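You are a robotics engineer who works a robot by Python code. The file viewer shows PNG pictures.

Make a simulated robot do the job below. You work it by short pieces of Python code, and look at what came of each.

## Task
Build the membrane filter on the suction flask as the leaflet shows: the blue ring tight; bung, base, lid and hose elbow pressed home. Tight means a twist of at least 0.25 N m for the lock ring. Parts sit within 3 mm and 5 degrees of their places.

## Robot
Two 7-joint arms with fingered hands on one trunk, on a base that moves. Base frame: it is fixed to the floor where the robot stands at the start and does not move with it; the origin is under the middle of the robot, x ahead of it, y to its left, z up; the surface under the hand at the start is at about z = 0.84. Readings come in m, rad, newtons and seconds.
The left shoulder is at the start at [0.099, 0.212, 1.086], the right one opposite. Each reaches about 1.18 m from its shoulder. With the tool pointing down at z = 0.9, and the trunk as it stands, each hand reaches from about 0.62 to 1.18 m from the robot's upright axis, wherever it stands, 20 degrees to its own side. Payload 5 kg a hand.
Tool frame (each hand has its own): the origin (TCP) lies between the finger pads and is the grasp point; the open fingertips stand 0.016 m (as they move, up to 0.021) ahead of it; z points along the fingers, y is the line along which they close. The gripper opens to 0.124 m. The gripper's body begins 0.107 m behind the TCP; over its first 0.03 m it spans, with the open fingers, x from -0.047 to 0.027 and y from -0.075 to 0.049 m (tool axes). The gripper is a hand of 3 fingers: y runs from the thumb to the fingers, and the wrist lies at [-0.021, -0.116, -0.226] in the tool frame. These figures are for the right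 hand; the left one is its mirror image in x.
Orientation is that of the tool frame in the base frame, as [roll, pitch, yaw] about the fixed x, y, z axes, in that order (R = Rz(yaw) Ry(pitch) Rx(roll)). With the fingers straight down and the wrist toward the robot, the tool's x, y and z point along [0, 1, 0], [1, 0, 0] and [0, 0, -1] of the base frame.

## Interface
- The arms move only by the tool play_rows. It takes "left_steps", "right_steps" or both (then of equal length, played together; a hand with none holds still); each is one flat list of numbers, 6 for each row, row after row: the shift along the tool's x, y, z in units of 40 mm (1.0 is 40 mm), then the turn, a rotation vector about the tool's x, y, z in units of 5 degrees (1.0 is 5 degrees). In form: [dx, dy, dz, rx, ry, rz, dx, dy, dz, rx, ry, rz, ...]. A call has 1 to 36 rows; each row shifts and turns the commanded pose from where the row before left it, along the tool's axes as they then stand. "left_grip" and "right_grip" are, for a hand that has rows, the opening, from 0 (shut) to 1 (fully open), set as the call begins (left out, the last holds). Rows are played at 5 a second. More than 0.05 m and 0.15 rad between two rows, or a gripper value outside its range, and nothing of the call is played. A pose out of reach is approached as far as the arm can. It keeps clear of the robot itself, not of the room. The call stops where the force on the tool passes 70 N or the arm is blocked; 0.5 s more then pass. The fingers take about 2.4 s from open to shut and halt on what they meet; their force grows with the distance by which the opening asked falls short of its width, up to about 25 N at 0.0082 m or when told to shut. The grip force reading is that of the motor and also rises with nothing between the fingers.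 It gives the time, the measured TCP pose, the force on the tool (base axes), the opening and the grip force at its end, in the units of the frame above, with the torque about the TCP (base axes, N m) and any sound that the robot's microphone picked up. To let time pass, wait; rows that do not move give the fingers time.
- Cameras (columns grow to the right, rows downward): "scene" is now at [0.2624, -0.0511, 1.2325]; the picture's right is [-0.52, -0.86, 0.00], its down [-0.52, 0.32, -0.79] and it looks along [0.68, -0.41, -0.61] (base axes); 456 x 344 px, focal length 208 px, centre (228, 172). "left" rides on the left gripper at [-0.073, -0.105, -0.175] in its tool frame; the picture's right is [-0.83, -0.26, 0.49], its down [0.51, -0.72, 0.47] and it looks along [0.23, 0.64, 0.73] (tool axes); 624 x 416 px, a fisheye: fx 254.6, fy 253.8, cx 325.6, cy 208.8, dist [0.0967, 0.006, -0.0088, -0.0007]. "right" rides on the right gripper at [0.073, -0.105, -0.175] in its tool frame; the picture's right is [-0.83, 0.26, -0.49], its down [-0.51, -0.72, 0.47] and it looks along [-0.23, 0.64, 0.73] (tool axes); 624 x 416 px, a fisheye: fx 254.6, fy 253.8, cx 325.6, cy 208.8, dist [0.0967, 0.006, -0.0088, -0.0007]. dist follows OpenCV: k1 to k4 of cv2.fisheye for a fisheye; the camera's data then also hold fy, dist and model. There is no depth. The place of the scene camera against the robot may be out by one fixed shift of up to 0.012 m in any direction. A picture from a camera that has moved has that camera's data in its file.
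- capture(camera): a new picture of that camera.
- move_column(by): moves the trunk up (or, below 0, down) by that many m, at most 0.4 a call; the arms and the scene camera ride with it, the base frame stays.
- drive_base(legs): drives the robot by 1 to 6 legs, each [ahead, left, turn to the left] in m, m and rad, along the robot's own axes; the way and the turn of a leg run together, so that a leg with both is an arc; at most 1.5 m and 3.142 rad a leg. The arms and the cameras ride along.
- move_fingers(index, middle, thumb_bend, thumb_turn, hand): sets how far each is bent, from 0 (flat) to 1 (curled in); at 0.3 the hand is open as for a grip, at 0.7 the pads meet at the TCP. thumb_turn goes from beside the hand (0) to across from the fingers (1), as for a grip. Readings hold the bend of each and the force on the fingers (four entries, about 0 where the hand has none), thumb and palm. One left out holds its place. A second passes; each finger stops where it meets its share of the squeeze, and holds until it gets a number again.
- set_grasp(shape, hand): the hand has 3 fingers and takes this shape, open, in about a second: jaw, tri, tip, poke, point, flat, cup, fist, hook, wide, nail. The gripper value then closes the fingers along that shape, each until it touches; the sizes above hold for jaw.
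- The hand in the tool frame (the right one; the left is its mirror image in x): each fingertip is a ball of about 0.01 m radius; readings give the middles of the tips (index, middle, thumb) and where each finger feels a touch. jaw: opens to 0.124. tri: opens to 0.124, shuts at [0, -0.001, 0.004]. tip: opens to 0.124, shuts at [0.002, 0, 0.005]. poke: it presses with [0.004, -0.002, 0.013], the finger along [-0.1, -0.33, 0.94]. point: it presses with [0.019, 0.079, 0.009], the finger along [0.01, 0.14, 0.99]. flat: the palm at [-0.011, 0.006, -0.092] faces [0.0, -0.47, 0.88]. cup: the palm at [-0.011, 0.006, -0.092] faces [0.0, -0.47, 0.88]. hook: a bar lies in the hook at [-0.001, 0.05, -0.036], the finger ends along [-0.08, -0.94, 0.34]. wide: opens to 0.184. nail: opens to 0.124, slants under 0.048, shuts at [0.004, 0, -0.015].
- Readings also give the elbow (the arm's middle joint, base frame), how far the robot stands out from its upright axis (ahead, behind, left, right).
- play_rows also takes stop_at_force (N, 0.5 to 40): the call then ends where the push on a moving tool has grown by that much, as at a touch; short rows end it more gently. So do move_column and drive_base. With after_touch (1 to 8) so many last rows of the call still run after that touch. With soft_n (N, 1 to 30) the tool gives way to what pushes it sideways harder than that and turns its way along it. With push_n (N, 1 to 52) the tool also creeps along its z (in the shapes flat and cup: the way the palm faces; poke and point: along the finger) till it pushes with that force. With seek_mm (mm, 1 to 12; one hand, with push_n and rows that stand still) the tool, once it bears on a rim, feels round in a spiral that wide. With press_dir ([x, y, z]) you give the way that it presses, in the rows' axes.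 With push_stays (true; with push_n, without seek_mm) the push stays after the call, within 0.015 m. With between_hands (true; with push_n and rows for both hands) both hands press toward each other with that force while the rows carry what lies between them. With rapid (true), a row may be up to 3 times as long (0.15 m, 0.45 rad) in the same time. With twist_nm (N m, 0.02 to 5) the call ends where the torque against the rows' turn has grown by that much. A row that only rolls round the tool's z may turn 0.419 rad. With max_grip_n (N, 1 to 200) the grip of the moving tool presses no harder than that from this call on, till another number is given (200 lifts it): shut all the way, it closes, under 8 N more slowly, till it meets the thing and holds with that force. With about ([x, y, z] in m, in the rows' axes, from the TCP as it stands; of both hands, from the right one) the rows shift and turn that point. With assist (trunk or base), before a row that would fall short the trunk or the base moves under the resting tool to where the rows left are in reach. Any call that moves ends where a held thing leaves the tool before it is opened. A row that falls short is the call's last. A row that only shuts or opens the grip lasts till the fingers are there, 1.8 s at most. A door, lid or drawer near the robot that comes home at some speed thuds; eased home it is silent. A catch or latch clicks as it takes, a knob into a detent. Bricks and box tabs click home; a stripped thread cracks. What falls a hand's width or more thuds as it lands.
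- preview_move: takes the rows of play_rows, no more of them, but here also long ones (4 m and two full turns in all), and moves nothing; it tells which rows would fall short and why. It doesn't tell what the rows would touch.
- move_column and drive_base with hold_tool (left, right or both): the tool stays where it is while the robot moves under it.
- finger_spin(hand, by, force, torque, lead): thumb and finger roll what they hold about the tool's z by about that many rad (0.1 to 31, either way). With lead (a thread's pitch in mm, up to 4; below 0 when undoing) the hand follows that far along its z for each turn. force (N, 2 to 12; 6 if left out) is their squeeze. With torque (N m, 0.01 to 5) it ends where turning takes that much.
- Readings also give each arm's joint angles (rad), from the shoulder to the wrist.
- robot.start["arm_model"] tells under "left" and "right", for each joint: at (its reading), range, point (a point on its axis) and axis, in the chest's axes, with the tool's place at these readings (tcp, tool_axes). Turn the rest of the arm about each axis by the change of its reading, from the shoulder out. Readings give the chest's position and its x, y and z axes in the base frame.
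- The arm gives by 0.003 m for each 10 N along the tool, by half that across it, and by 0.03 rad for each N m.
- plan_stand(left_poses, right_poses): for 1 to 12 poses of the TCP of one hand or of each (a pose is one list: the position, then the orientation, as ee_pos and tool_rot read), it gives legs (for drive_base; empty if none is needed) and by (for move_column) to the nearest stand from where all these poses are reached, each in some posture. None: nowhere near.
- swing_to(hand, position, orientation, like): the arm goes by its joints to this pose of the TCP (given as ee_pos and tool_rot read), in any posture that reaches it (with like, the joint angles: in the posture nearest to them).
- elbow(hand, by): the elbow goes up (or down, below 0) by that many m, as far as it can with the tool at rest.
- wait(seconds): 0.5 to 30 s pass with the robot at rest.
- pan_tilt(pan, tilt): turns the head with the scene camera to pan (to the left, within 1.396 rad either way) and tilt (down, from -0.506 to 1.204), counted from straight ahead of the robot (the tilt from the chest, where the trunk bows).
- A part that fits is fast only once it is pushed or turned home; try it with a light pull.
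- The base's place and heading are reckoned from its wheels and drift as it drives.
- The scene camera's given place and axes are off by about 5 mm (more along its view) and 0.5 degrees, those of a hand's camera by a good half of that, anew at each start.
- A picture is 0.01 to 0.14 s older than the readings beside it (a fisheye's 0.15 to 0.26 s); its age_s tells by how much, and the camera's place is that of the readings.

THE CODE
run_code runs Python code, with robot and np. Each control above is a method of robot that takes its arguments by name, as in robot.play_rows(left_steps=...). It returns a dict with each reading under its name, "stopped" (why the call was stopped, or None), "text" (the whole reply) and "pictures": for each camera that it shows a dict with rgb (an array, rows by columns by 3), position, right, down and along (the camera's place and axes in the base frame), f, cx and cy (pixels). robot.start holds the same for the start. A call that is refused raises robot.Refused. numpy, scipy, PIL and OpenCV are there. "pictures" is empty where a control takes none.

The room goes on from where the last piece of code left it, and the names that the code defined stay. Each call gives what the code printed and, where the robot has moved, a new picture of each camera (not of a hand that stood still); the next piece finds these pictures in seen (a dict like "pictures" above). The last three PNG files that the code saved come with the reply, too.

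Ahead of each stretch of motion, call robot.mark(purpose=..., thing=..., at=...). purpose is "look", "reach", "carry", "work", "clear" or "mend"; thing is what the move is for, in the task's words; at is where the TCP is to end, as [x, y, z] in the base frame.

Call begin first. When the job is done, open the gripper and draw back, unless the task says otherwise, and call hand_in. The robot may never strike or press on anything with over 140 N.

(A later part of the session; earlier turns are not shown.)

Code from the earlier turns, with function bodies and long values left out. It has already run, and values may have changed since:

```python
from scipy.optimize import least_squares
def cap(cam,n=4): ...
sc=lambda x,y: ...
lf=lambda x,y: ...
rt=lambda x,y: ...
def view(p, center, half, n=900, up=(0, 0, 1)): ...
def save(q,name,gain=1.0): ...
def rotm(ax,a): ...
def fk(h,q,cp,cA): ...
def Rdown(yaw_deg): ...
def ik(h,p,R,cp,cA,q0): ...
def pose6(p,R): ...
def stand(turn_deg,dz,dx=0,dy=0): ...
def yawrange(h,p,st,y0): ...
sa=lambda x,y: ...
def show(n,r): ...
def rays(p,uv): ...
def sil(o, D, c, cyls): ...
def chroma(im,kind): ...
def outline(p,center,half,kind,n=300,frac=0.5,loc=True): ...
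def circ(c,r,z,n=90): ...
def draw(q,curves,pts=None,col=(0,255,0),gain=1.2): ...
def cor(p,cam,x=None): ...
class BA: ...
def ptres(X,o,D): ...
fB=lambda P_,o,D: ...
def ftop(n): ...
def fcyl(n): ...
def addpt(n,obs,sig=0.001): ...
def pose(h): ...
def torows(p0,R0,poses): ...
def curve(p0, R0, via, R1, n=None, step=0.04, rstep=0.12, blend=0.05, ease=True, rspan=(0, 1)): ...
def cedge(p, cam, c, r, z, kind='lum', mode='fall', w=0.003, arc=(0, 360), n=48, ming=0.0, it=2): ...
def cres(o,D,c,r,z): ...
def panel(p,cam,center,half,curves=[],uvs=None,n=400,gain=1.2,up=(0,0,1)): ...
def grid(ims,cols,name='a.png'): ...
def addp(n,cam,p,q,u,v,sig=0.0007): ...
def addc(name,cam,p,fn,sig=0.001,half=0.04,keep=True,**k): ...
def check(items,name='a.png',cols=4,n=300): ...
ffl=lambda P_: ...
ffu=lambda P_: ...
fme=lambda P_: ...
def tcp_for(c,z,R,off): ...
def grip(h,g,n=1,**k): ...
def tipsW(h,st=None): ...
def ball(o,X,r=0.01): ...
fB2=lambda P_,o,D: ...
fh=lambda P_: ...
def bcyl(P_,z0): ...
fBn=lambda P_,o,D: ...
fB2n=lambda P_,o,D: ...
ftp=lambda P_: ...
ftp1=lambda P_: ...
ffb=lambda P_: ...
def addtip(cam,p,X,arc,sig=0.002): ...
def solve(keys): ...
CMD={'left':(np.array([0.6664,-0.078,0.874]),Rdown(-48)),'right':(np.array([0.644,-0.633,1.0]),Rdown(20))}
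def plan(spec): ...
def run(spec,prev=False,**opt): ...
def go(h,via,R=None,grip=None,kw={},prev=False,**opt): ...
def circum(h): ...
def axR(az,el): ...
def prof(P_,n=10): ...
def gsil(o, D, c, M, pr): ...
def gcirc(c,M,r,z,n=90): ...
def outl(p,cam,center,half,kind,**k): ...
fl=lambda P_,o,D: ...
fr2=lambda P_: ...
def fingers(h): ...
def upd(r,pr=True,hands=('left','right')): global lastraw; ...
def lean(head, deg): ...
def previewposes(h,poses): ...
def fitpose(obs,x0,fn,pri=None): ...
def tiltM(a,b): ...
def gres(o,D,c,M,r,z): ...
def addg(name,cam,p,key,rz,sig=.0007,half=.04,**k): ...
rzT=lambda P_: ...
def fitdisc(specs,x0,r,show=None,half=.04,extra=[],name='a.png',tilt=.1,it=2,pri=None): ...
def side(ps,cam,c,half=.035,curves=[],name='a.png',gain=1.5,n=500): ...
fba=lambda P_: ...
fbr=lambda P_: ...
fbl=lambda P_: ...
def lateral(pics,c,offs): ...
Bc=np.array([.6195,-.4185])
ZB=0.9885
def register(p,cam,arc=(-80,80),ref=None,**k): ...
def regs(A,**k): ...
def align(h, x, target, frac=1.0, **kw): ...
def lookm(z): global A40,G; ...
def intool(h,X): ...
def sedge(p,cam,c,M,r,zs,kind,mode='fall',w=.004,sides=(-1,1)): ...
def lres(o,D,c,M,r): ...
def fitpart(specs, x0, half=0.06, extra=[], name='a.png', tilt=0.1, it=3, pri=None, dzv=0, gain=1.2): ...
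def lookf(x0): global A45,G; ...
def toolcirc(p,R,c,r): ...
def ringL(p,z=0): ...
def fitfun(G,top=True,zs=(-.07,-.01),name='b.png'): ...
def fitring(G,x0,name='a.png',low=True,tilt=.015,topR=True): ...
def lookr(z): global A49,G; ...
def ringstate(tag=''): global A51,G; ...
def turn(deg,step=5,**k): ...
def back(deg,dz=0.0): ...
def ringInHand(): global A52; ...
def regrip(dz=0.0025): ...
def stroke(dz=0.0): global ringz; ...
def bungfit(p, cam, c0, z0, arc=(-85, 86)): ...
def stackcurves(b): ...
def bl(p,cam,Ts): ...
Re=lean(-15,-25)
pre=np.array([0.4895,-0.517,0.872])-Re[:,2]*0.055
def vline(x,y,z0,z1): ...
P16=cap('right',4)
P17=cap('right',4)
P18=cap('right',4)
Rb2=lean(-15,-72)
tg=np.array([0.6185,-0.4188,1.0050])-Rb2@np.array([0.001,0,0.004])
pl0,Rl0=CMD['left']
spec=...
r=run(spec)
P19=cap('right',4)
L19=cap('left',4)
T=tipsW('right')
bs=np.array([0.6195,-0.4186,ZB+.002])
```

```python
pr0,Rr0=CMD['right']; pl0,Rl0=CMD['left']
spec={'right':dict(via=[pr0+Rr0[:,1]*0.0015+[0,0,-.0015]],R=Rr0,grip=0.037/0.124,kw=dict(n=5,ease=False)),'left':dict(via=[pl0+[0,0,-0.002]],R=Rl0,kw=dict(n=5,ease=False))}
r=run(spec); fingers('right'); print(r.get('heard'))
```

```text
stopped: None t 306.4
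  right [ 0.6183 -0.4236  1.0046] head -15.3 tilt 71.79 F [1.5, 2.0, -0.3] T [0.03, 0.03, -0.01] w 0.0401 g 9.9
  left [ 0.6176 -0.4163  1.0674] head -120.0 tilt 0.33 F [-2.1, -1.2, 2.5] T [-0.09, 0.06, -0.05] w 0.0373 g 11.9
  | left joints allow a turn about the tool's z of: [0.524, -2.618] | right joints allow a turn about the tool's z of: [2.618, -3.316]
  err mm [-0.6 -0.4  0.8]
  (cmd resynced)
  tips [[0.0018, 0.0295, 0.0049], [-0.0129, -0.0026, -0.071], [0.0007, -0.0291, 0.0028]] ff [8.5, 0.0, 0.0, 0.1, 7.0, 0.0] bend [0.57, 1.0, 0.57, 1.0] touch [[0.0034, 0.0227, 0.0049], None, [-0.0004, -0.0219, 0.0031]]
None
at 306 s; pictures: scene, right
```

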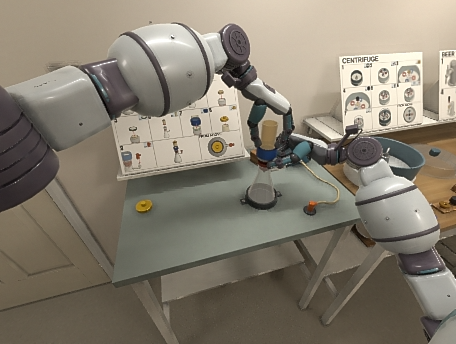

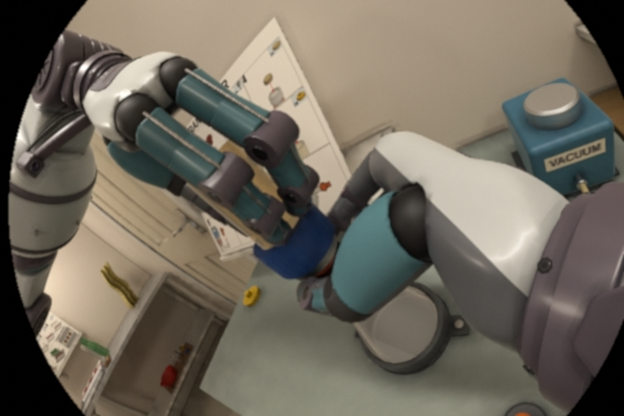

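```python
robot.mark(purpose='work',thing='bung (press home)',at=[0.6183,-0.4236,1.002])
pr0,Rr0=CMD['right']
r=go('right',[pr0+[0,0,-.016]],grip=0.033/0.124,kw=dict(n=8,ease=False),stop_at_force=32,max_grip_n=22); fingers('right'); print('heard',r.get('heard')); upd(r,hands=('left',));
P20=cap('right',4); S20=cap('scene',4)
grid([panel(P20,'right',np.r_[Bc,1.005],.06,[],n=600,gain=1.5),panel(S20,'scene',np.r_[Bc,1.005],.08,[],n=600,gain=1.1)],2)
```

```text
stopped: None t 308.6
  right [ 0.6177 -0.4245  0.9961] head -15.3 tilt 72.11 F [2.0, -1.8, 17.6] T [0.18, 0.0, 0.08] w 0.0373 g 14.3
  | right joints allow a turn about the tool's z of: [2.793, -3.316] | heard: snap
  (cmd resynced)
  tips [[0.003, 0.0307, 0.0061], [-0.0129, -0.0026, -0.071], [0.0081, -0.0278, 0.0024]] ff [17.1, 0.0, 0.0, 0.0, 17.5, 0.1] bend [0.56, 1.0, 0.58, 0.98] touch [[0.003, 0.0234, 0.0062], None, [0.0059, -0.0203, 0.0047]]
heard snap
stopped: None t 308.6
  left [ 0.6162 -0.4146  1.0666] head -120.0 tilt 0.12 F [-3.1, -2.2, 1.8] T [-0.07, 0.05, -0.05] w 0.0373 g 12.1
  | right joints allow a turn about the tool's z of: [2.793, -3.316] | heard: snap
at 309 s; pictures: scene, right, a.png
```

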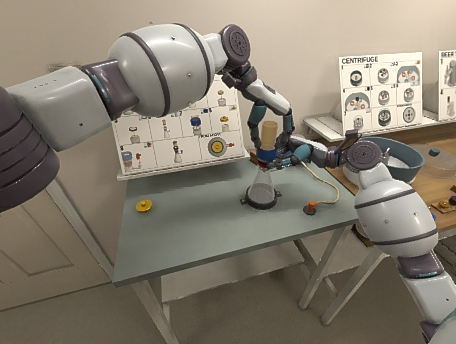

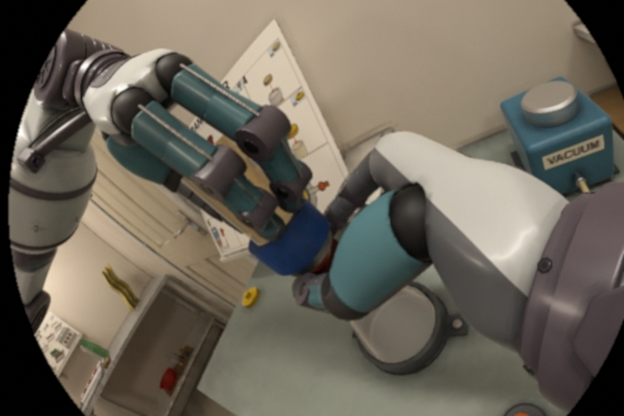

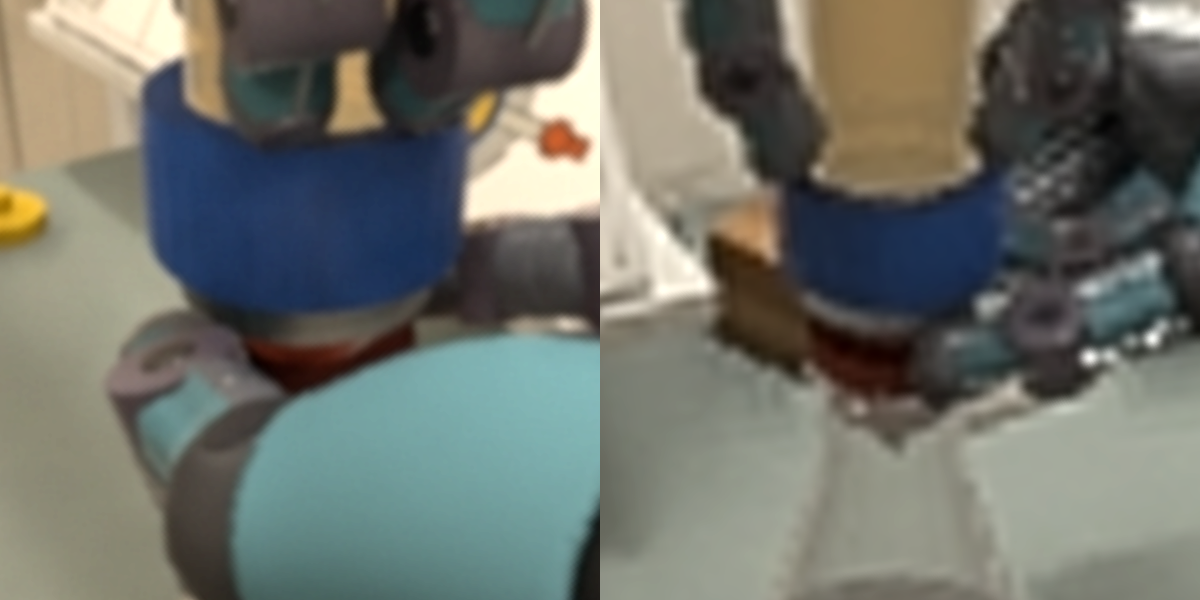

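```python
robot.mark(purpose='clear',thing='bung (let go, wait above the hose elbow)',at=pre.round(4).tolist())
pr0,Rr0=pose('right'); d=Rr0.T@np.array([0,0,.013/3])
r=upd(robot.play_rows(right_steps=(list(d/.04)+[0,0,0])*3),hands=('right',)); print(r.get('heard'))
r=grip('right',0.066/0.124,1); print(r.get('heard'))
CMD['right']=pose('right'); p0,R0=CMD['right']
r=go('right',[p0-R0[:,2]*0.06,np.array([0.55,-0.53,1.015]),pre],Re,kw=dict(step=.025,rspan=(0.2,1))); print(r.get('heard')); upd(r,hands=('left',))
P21=cap('right',4)
robot.mark(purpose='work',thing='bung and base (check with a light pull)',at=[0.6165,-0.415,1.071])
r=upd(robot.play_rows(left_steps=[0,0,-0.002/.04,0,0,0]*4+[0]*18),hands=('left',)); CMD['left']=pose('left'); print('heard',r.get('heard'), r.get('left_mean force')); fingers('left')
P22=cap('right',4)
grid([panel(P21,'right',np.r_[Bc,1.0],.05,[],n=600,gain=1.3),panel(P22,'right',np.r_[Bc,1.0],.05,[],n=600,gain=1.3)],2)
```

```text
stopped: None t 309.6
  right [ 0.6188 -0.4246  1.0011] head -15.2 tilt 71.85 F [3.9, -1.2, 0.3] T [0.02, 0.19, -0.02] w 0.0371 g 13.5
  | right joints allow a turn about the tool's z of: [2.618, -3.316]
None
stopped: None t 311.3
  right [ 0.6177 -0.4245  1.002 ] head -15.2 tilt 71.79 F [-0.1, 0.2, 1.0] T [0.0, 0.03, 0.01] w 0.0654 g 0.1
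  | right joints allow a turn about the tool's z of: [2.618, -3.316]
  tips [[0.0, 0.0428, 0.0048], [-0.0128, -0.0032, -0.0572], [-0.0006, -0.0432, 0.004]] ff [0.1, 0.0, 0.0, 0.0, 0.1, 0.0] bend [0.48, 0.93, 0.49, 1.0] touch None
None
stopped: None t 314.1
  right [ 0.4844 -0.5378  0.9198] head -14.8 tilt 25.39 F [-0.2, -0.1, 0.1] T [0.0, 0.01, 0.02] w 0.0655 g 0.0
  | right joints allow a turn about the tool's z of: [2.443, -3.491]
  err mm [ 0.9  1.7 -2. ]
None
stopped: None t 314.1
  left [ 0.6176 -0.4146  1.0672] head -120.0 tilt 0.07 F [-1.5, -1.1, 2.6] T [-0.01, 0.04, -0.01] w 0.0363 g 11.2
  | right joints allow a turn about the tool's z of: [2.443, -3.491]
stopped: None t 315.6
  left [ 0.619  -0.4149  1.0711] head -120.0 tilt 0.07 F [-0.1, -0.4, -5.3] T [0.06, 0.01, -0.03] w 0.0357 g 11.8
  | left joints allow a turn about the tool's z of: [0.524, -2.618]
heard None [0.25, -0.14, -4.64]
  tips [[-0.0085, 0.0248, 0.004], [0.0164, 0.0279, 0.0047], [0.0001, -0.0292, 0.0043]] ff [4.6, 4.3, 0.0, 0.1, 8.6, 0.1] bend [0.6, 0.58, 0.59, 1.0] touch [[-0.0039, 0.0185, 0.0036], [0.0138, 0.0209, 0.0049], [0.0021, -0.0213, 0.0046]]
at 316 s; pictures: scene, right, left, a.png
```

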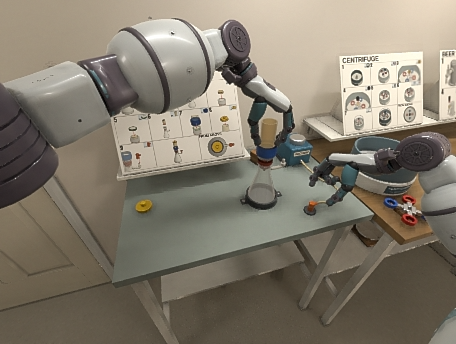

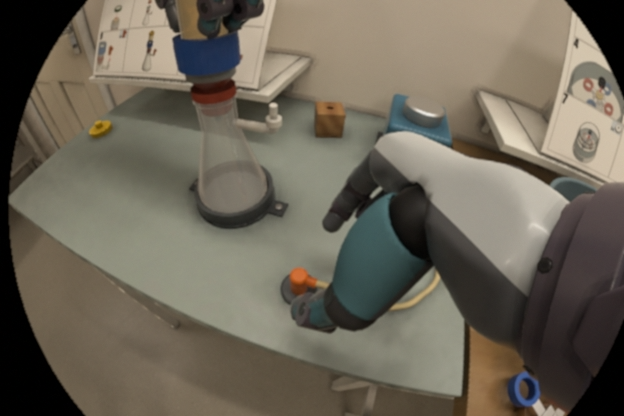

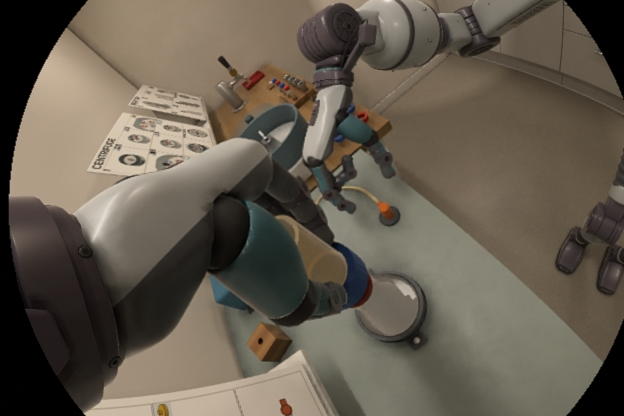

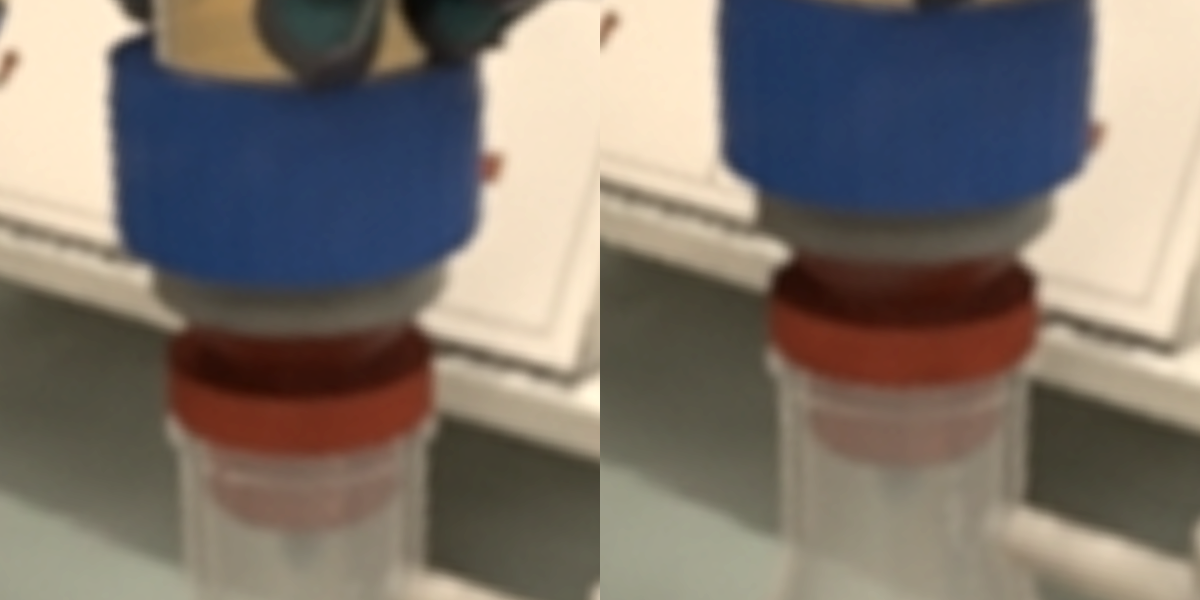

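```python
r=upd(robot.play_rows(left_steps=[0,0,0.0018/.04,0,0,0]*4+[0]*6),hands=('left',)); print('heard',r.get('heard'))
Ld=np.array([0.790,-0.056]); Rl=Rdown(-105)
tl=np.r_[Ld-0.012*np.array([0.966,-0.259]),0.915]
robot.mark(purpose='reach',thing='lid',at=[0.790,-0.056,0.85])
r=grip('left',0.066/0.124,1); print('heard',r.get('heard'))
CMD['left']=pose('left'); p0,R0=CMD['left']
vial=[p0+[0,0,.10],np.array([0.70,-0.22,1.12]),tl+[-.01,0,.08],tl]
go('left',vial,Rl,prev=True,kw=dict(step=.04,rspan=(.2,.9)))
```

```text
stopped: None t 316.7
  left [ 0.6169 -0.4152  1.0674] head -120.0 tilt 0.07 F [-1.1, 0.2, -0.4] T [-0.03, 0.0, -0.03] w 0.0357 g 12.3
  | left joints allow a turn about the tool's z of: [0.524, -2.618]
heard None
stopped: None t 319.1
  left [ 0.6174 -0.4152  1.0638] head -120.0 tilt 0.16 F [0.5, -0.7, 0.7] T [0.0, 0.0, 0.0] w 0.0666 g 0.1
  | left joints allow a turn about the tool's z of: [0.524, -2.618]
  tips [[-0.0086, 0.0421, 0.0054], [0.0157, 0.0438, 0.0055], [0.0, -0.0435, 0.0051]] ff [0.1, 0.1, 0.1, 0.0, 0.1, 0.0] bend [0.49, 0.49, 0.48, 1.0] touch None
heard None
17 rows: every row is in reach
left fingertips at the last pose, as now bent (base frame): [[0.759, -0.092, 0.91], [0.782, -0.099, 0.91], [0.789, -0.011, 0.911]]
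at 319 s; pictures: scene, left
```

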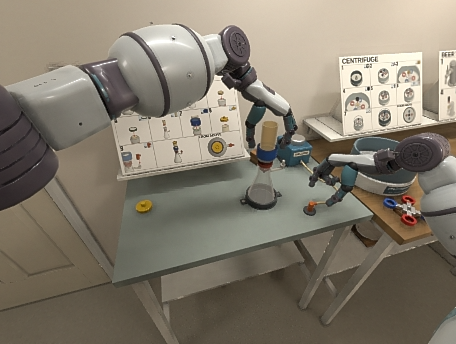

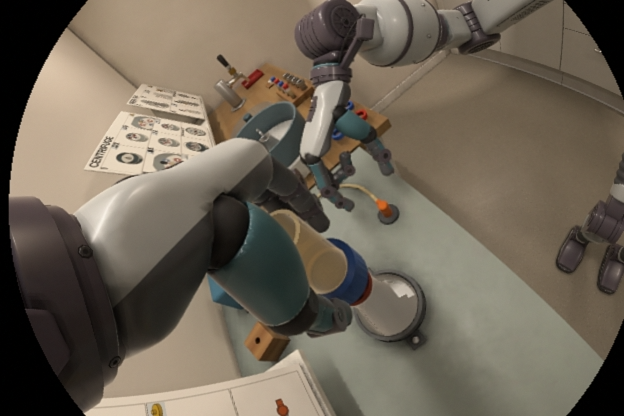

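```python
vial=[p0+[0,0,.125],np.array([0.69,-0.24,1.16]),tl+[-.01,0,.08],tl]
r=go('left',vial,Rl,kw=dict(step=.04,rspan=(.25,.9))); print(r.get('heard'))
L23=cap('left',5); S23=cap('scene',5); P23=cap('right',5)
Lc=np.r_[Ld,0.85]
cv=[circ(Ld,.026,.8484),circ(Ld,.026,.8404),circ(Ld,.006,.861)]
grid([panel(L23,'left',Lc,.04,cv,n=640,gain=1.3),panel(L23,'left',Lc,.04,[],n=640,gain=1.3),panel(S23,'scene',Lc,.04,cv,n=640,gain=1.1),panel(P23,'right',Lc,.04,cv,n=640,gain=1.2)],2)
```

```text
stopped: None t 323.1
  left [ 0.7769 -0.0522  0.9141] head -104.9 tilt 0.43 F [0.2, -1.0, -0.1] T [-0.03, 0.01, 0.01] w 0.0666 g 0.1
  | left joints allow a turn about the tool's z of: [2.094, -4.014]
  err mm [-1.5  0.7 -0.9]
None
at 323 s; pictures: scene, left, a.png
```

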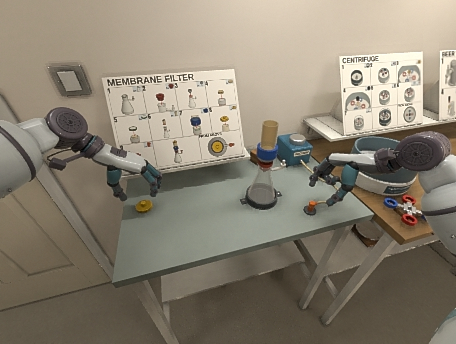

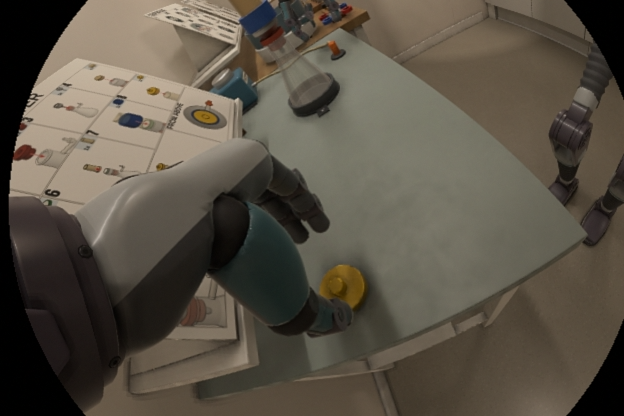

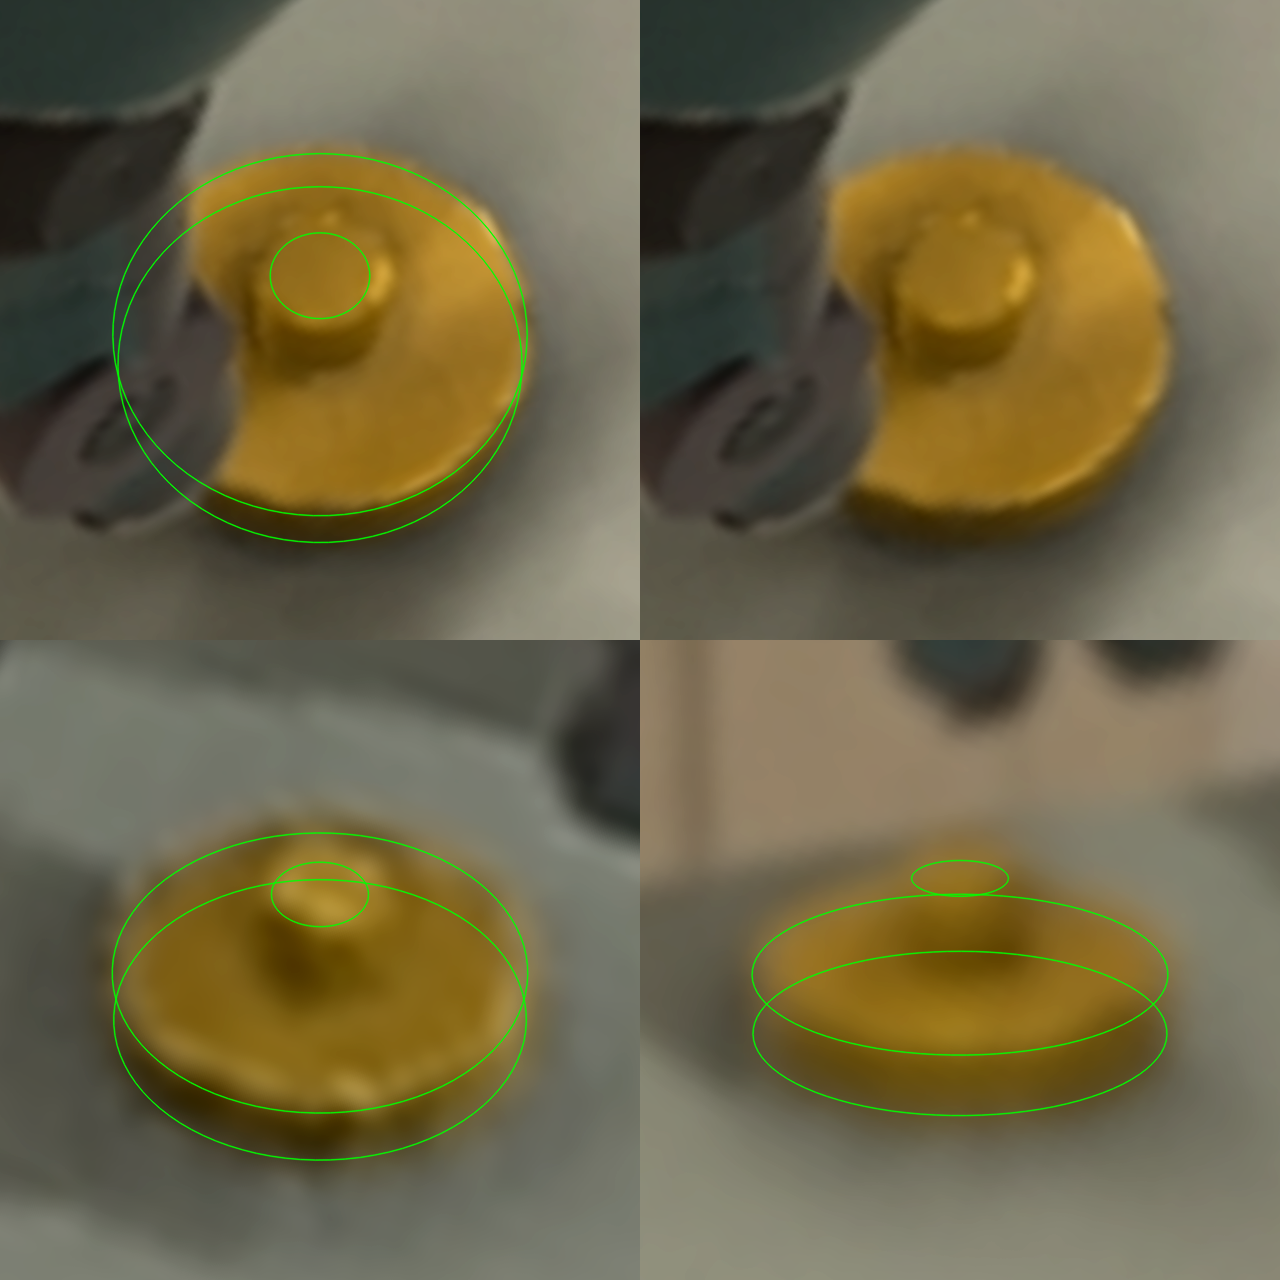

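```python
def yel(rgb):
    f=rgb.astype(float); return (f[...,0]+f[...,1])/2-f[...,2]
pc=cor(L23,'left'); m=yel(L23['rgb'])
uv=cedge(L23,'left',Ld,.026,.85,kind=m,w=.004,arc=[(20,215),(-25,20)],n=72); D=rays(pc,uv)
for z in (.849,.850,.851):
    s=least_squares(lambda t:cres(pc['position'],D,t[:2],t[2],z)/.0003,[*Ld,.026],loss='soft_l1',x_scale=.001); print(z,s.x.round(4),np.sqrt(np.mean(s.fun**2))*.3,len(uv))
s=least_squares(lambda t:cres(pc['position'],D,t[:2],t[2],.85)/.0003,[*Ld,.026],loss='soft_l1',x_scale=.001); Ld2=s.x[:2]; RL=s.x[2]
cv=[circ(Ld2,RL,.85),circ(Ld2,RL,.8404),circ(Ld2,.008,.862),circ(Ld2,.008,.85)]
grid([panel(L23,'left',Lc,.04,cv,uvs=uv,n=640,gain=1.3),panel(P23,'right',Lc,.04,cv,n=640,gain=1.2)],2)
```

```text
0.849 [ 0.7896 -0.0563  0.0259] 0.3697377736511529 48
0.85 [ 0.7893 -0.0558  0.0258] 0.36817794552476885 48
0.851 [ 0.7891 -0.0553  0.0257] 0.36661820231925657 48
at 323 s; pictures: a.png
```

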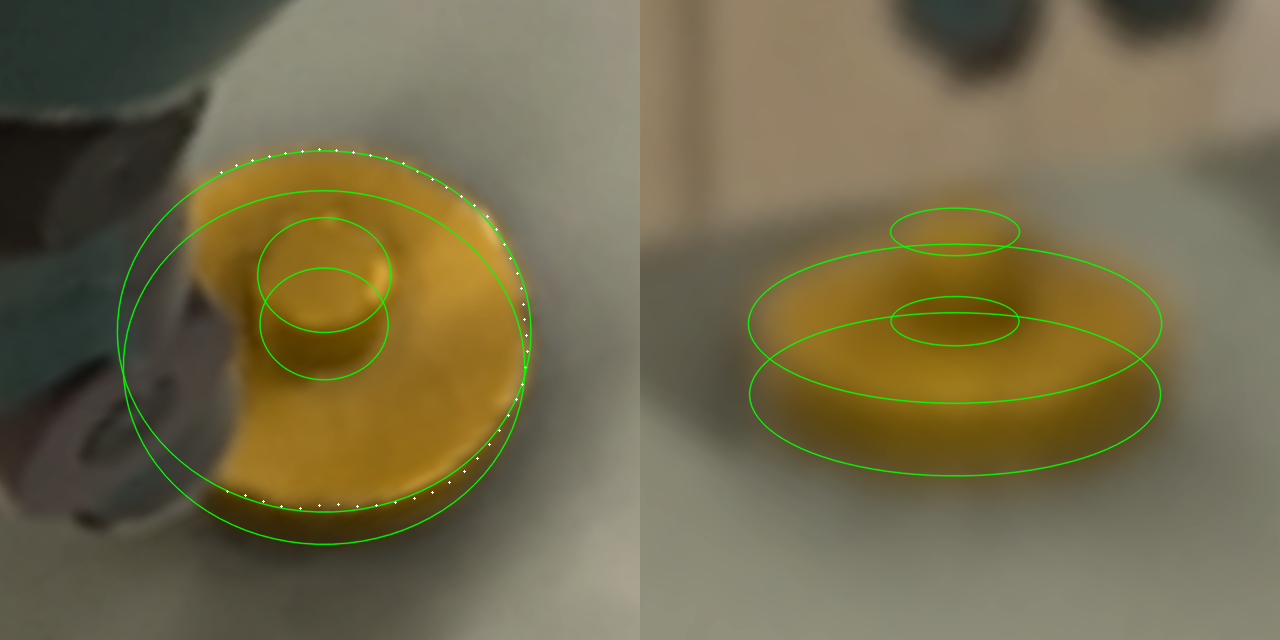

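```python
r=upd(robot.set_grasp(shape='nail',hand='left'),hands=('left',))
t=tcp_for(Ld2,0.866,Rl,(-0.003,0)); print(t)
p0,R0=CMD['left']
r=go('left',[np.r_[t[:2],0.89],t],Rl,grip=0.028/0.124,kw=dict(n=9,blend=.01)); fingers('left')
L24=cap('left',5); T=tipsW('left'); print(T.round(4))
pc=cor(L24,'left'); m=yel(L24['rgb'])
grid([panel(L24,'left',Lc,.04,cv+bl(L24,'left',T[[0,2]]),n=640,gain=1.3),panel(L24,'left',Lc,.04,[],n=640,gain=1.6),panel(cap('right',4),'right',Lc+[0,0,.01],.04,cv,n=640,gain=1.2),panel(cap('scene',4),'scene',Lc+[0,0,.01],.04,cv,n=640,gain=1.2)],2)
```

```text
stopped: None t 324.0
  left [ 0.777  -0.0524  0.9145] head -104.9 tilt 0.43 F [0.2, 0.1, 0.0] T [-0.01, -0.01, -0.02] w 0.1177 g 0.1
[ 0.7922 -0.0566  0.866 ]
stopped: None t 326.6
  left [ 0.7924 -0.0572  0.8662] head -104.9 tilt 0.43 F [-0.2, -0.5, 0.5] T [0.0, 0.02, -0.01] w 0.0305 g 1.6
  | left joints allow a turn about the tool's z of: [1.92, -3.84]
  err mm [ 0.2 -0.6  0.2]
  tips [[-0.0037, 0.0238, -0.0149], [0.0131, -0.0034, -0.0567], [-0.0028, -0.0267, -0.0173]] ff [0.1, 0.0, 0.1, 0.0, 0.1, 0.0] bend [0.71, 0.93, 0.5, 1.0] touch None
[[ 0.7828 -0.0792  0.8812]
 [ 0.8064 -0.0572  0.9228]
 [ 0.7967 -0.0307  0.8834]]
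at 327 s; pictures: scene, left, a.png
```

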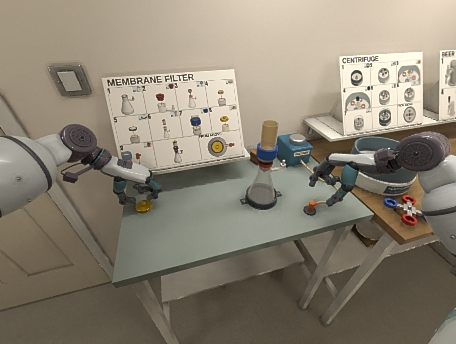

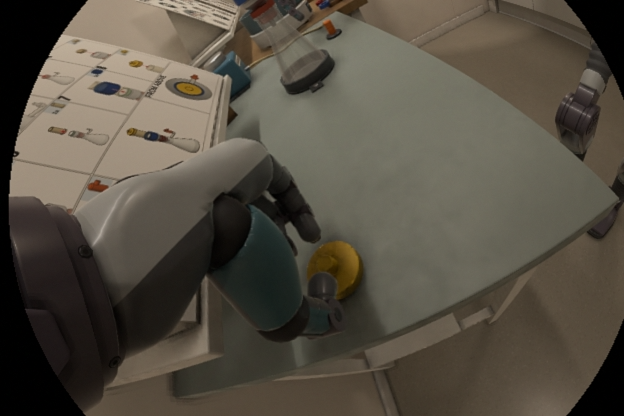

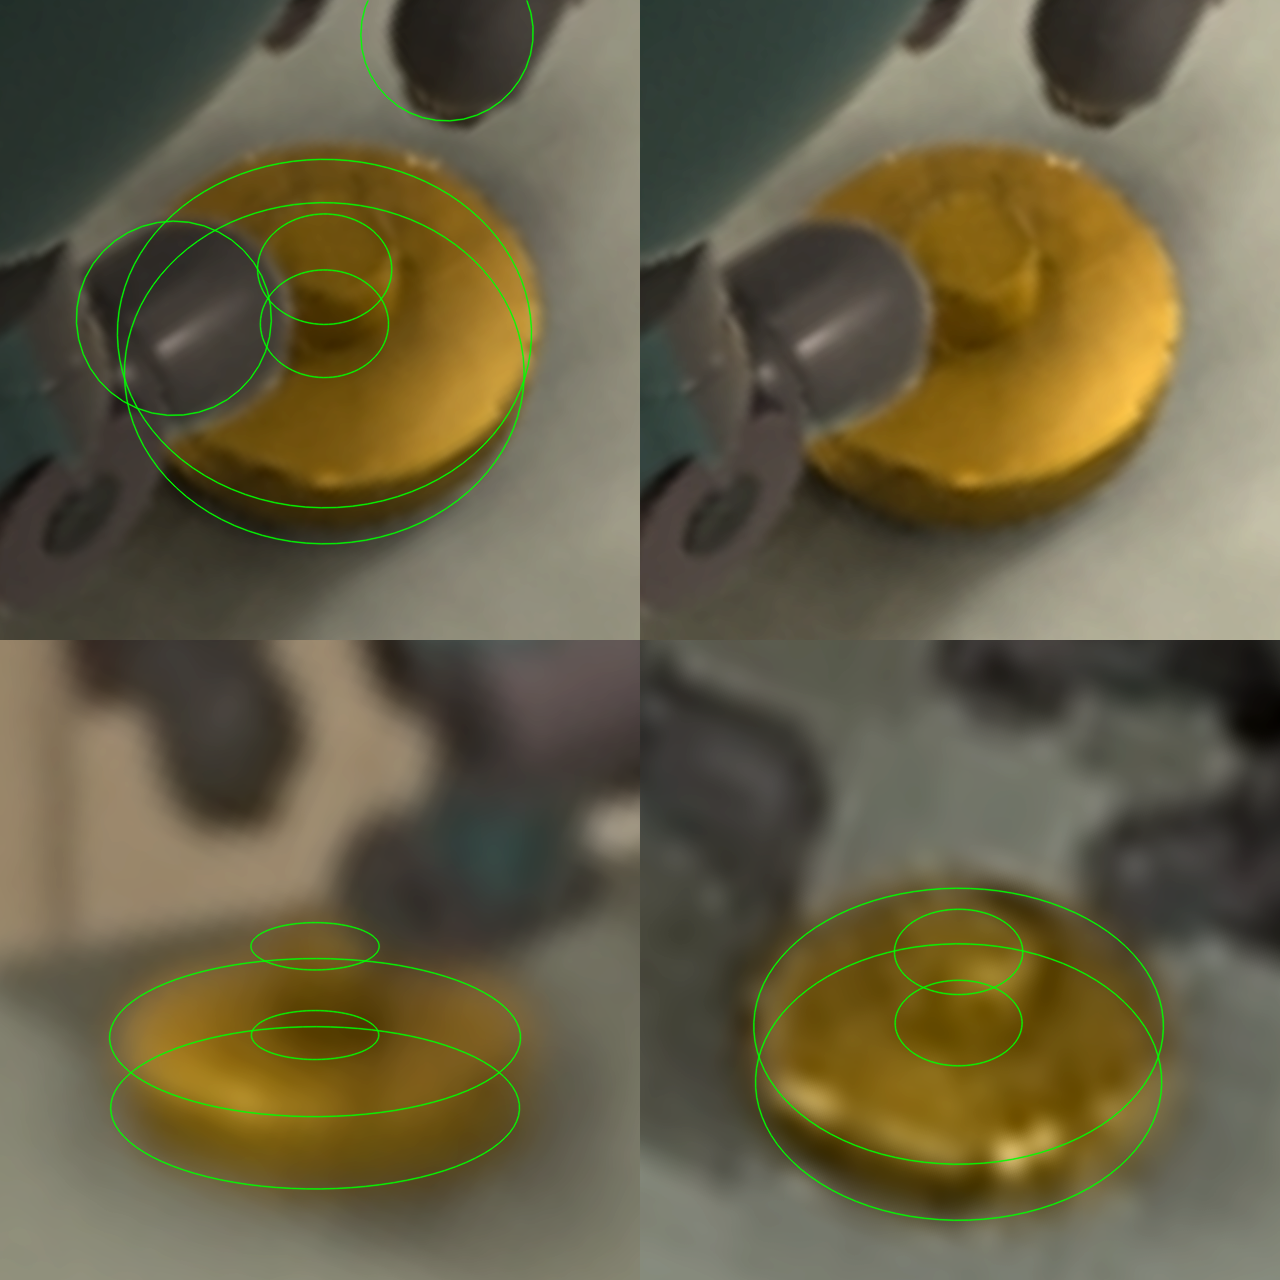

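```python
p0,R0=CMD['left']; d=R0@np.array([0.0011,0.0006,0])
r=go('left',[p0+d+[0,0,-.006],np.r_[(p0+d)[:2],0.841]],kw=dict(n=10,ease=False,blend=.003),stop_at_force=3); fingers('left')
L25=cap('left',4); T=tipsW('left')
grid([panel(L25,'left',Lc,.04,bl(L25,'left',T[[0,2]]),n=640,gain=1.5),panel(cap('scene',4),'scene',Lc+[0,0,.01],.04,cv,n=640,gain=1.2)],2)
```

```text
stopped: stopped in row 10 (left hand): the force on the tool changed by as much as was asked; the commanded pose now lies on the row's line, as far along as the tool got t 329.2
  left [ 0.7919 -0.0577  0.848 ] head -104.9 tilt 0.43 F [-0.1, -0.4, 0.3] T [-0.04, 0.03, 0.03] w 0.0287 g 0.0
  | left joints allow a turn about the tool's z of: [1.92, -3.84] | stopped in row 10 (left hand): the force on the tool changed by as much as was asked; the commanded pose now lies on the row's line, as far along as the tool got
  (cmd resynced)
  tips [[-0.0056, 0.0244, -0.0145], [0.0131, -0.0034, -0.0567], [-0.0027, -0.0256, -0.0172]] ff [1.4, 0.0, 0.0, 0.0, 0.1, 0.0] bend [0.71, 0.93, 0.5, 1.0] touch [[-0.0098, 0.0195, -0.005], None, None]
at 329 s; pictures: scene, left, a.png
```

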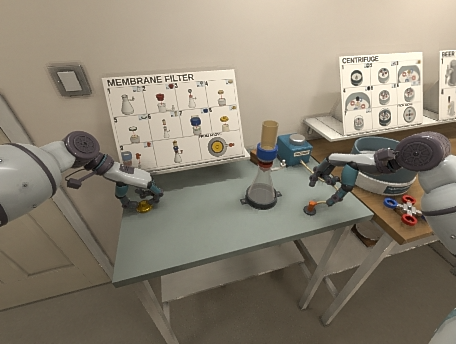

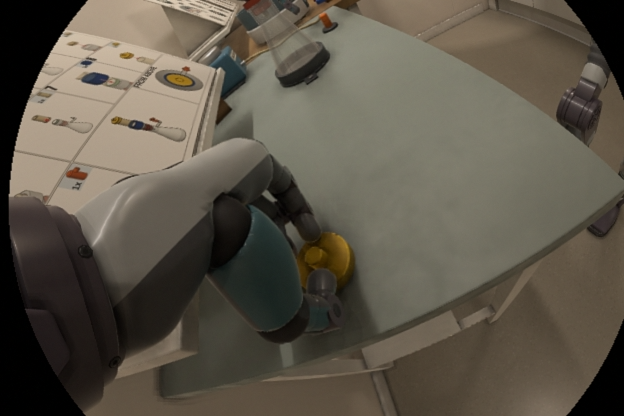

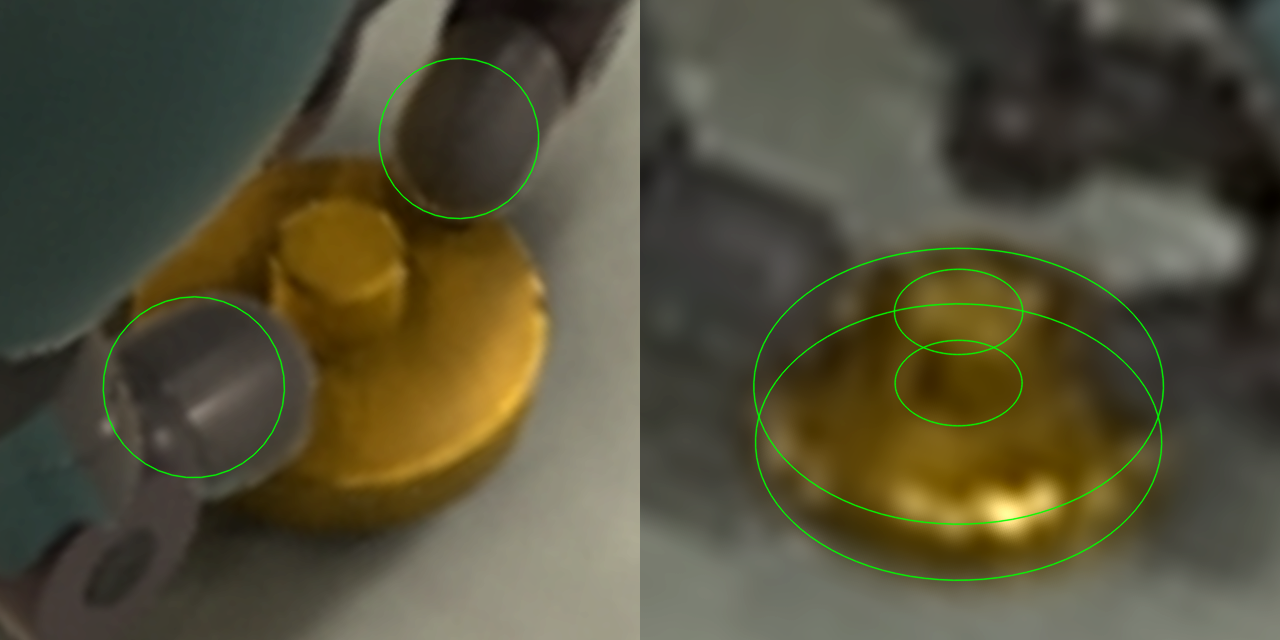

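```python
r=upd(robot.play_rows(left_steps=[0]*6*5,left_grip=0.0,max_grip_n=6,push_n=3),hands=('left',)); fingers('left'); CMD['left']=pose('left')
L26=cap('left',4); T=tipsW('left')
grid([panel(L26,'left',Lc,.04,bl(L26,'left',T[[0,2]]),n=640,gain=1.5),panel(cap('scene',4),'scene',Lc+[0,0,.01],.04,cv,n=640,gain=1.2)],2)
```

```text
stopped: None t 331.9
  left [ 0.7919 -0.0567  0.8469] head -104.9 tilt 0.43 F [-0.8, 0.5, 3.8] T [-0.06, 0.05, 0.02] w 0.0101 g 5.9
  | left joints allow a turn about the tool's z of: [1.92, -3.84]
  tips [[-0.0061, 0.0119, -0.0154], [0.0135, -0.0032, -0.0698], [-0.003, -0.0196, -0.0158]] ff [8.5, 0.0, 0.1, 0.1, 6.3, 0.1] bend [0.74, 1.0, 0.5, 1.0] touch [[-0.0058, 0.0059, -0.0089], None, [-0.0018, -0.011, -0.0148]]
at 332 s; pictures: scene, left, a.png
```

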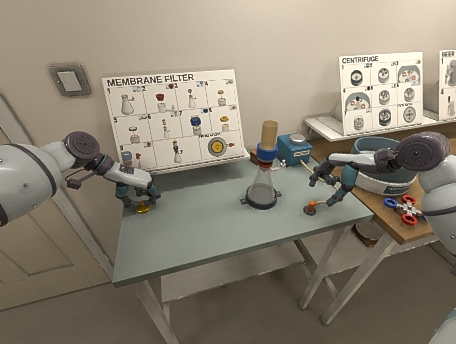

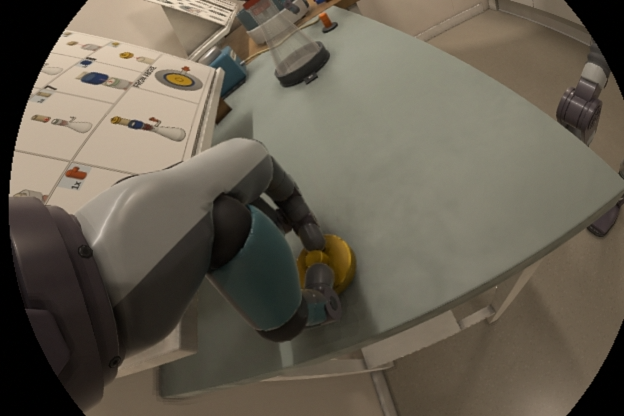

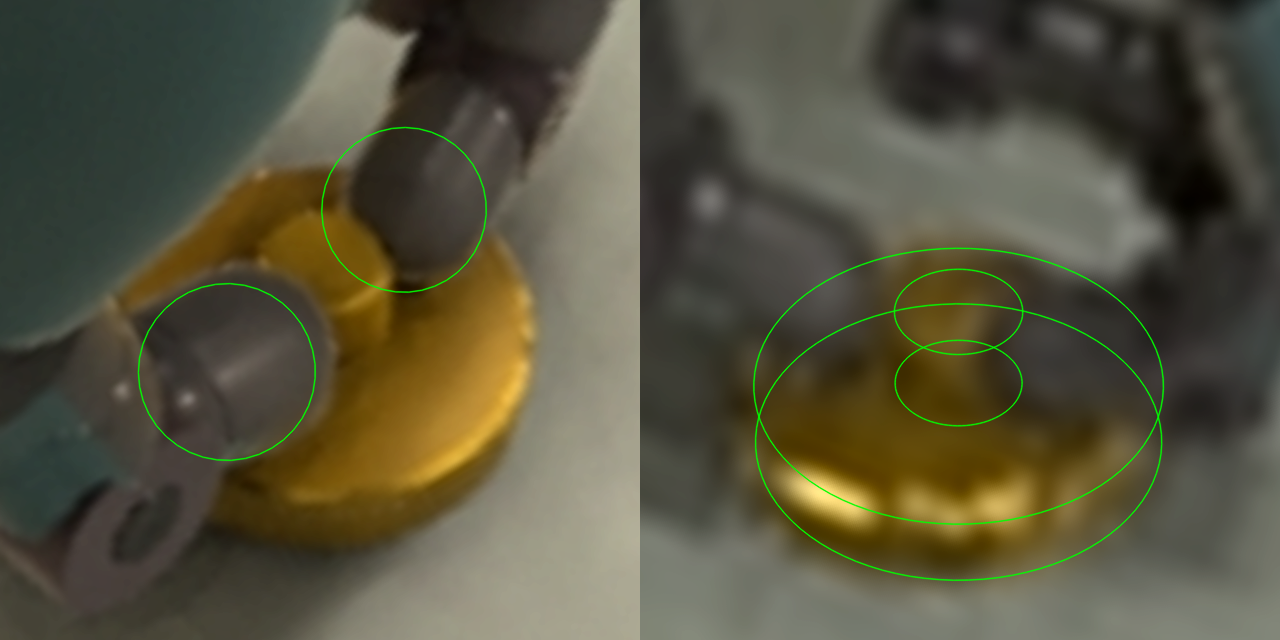

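```python
robot.mark(purpose='carry',thing='lid',at=[0.622,-0.42,1.135])
p0,R0=CMD['left']
r=go('left',[p0+[0,0,.04]],kw=dict(n=5,ease=False)); fingers('left')
L27=cap('left',5); P27=cap('right',5); S27=cap('scene',4)
pl,Rl_=pose('left'); c=pl+Rl_@np.array([-0.004,-0.003,-0.003]); print(c)
cv2_=[circ(c[:2],RL,c[2]),circ(c[:2],RL,c[2]-.0096)]
grid([panel(L27,'left',c,.04,cv2_,n=640,gain=1.5),panel(P27,'right',c,.04,cv2_,n=640,gain=1.2),panel(S27,'scene',c,.04,cv2_,n=640,gain=1.2)],2)
```

```text
stopped: None t 333.3
  left [ 0.7923 -0.055   0.8858] head -104.9 tilt 0.29 F [-0.6, -0.4, -0.7] T [0.03, 0.05, 0.02] w 0.0098 g 5.7
  | left joints allow a turn about the tool's z of: [1.92, -3.84]
  err mm [ 0.4  1.7 -1.1]
  tips [[-0.0061, 0.0119, -0.0154], [0.0135, -0.0032, -0.0698], [-0.0019, -0.0186, -0.0169]] ff [4.5, 0.1, 0.0, 0.0, 4.5, 0.0] bend [0.74, 1.0, 0.5, 1.0] touch [[-0.0042, 0.0051, -0.0135], None, [-0.0024, -0.0116, -0.0157]]
[ 0.7892 -0.0511  0.8888]
at 333 s; pictures: scene, left, a.png
```

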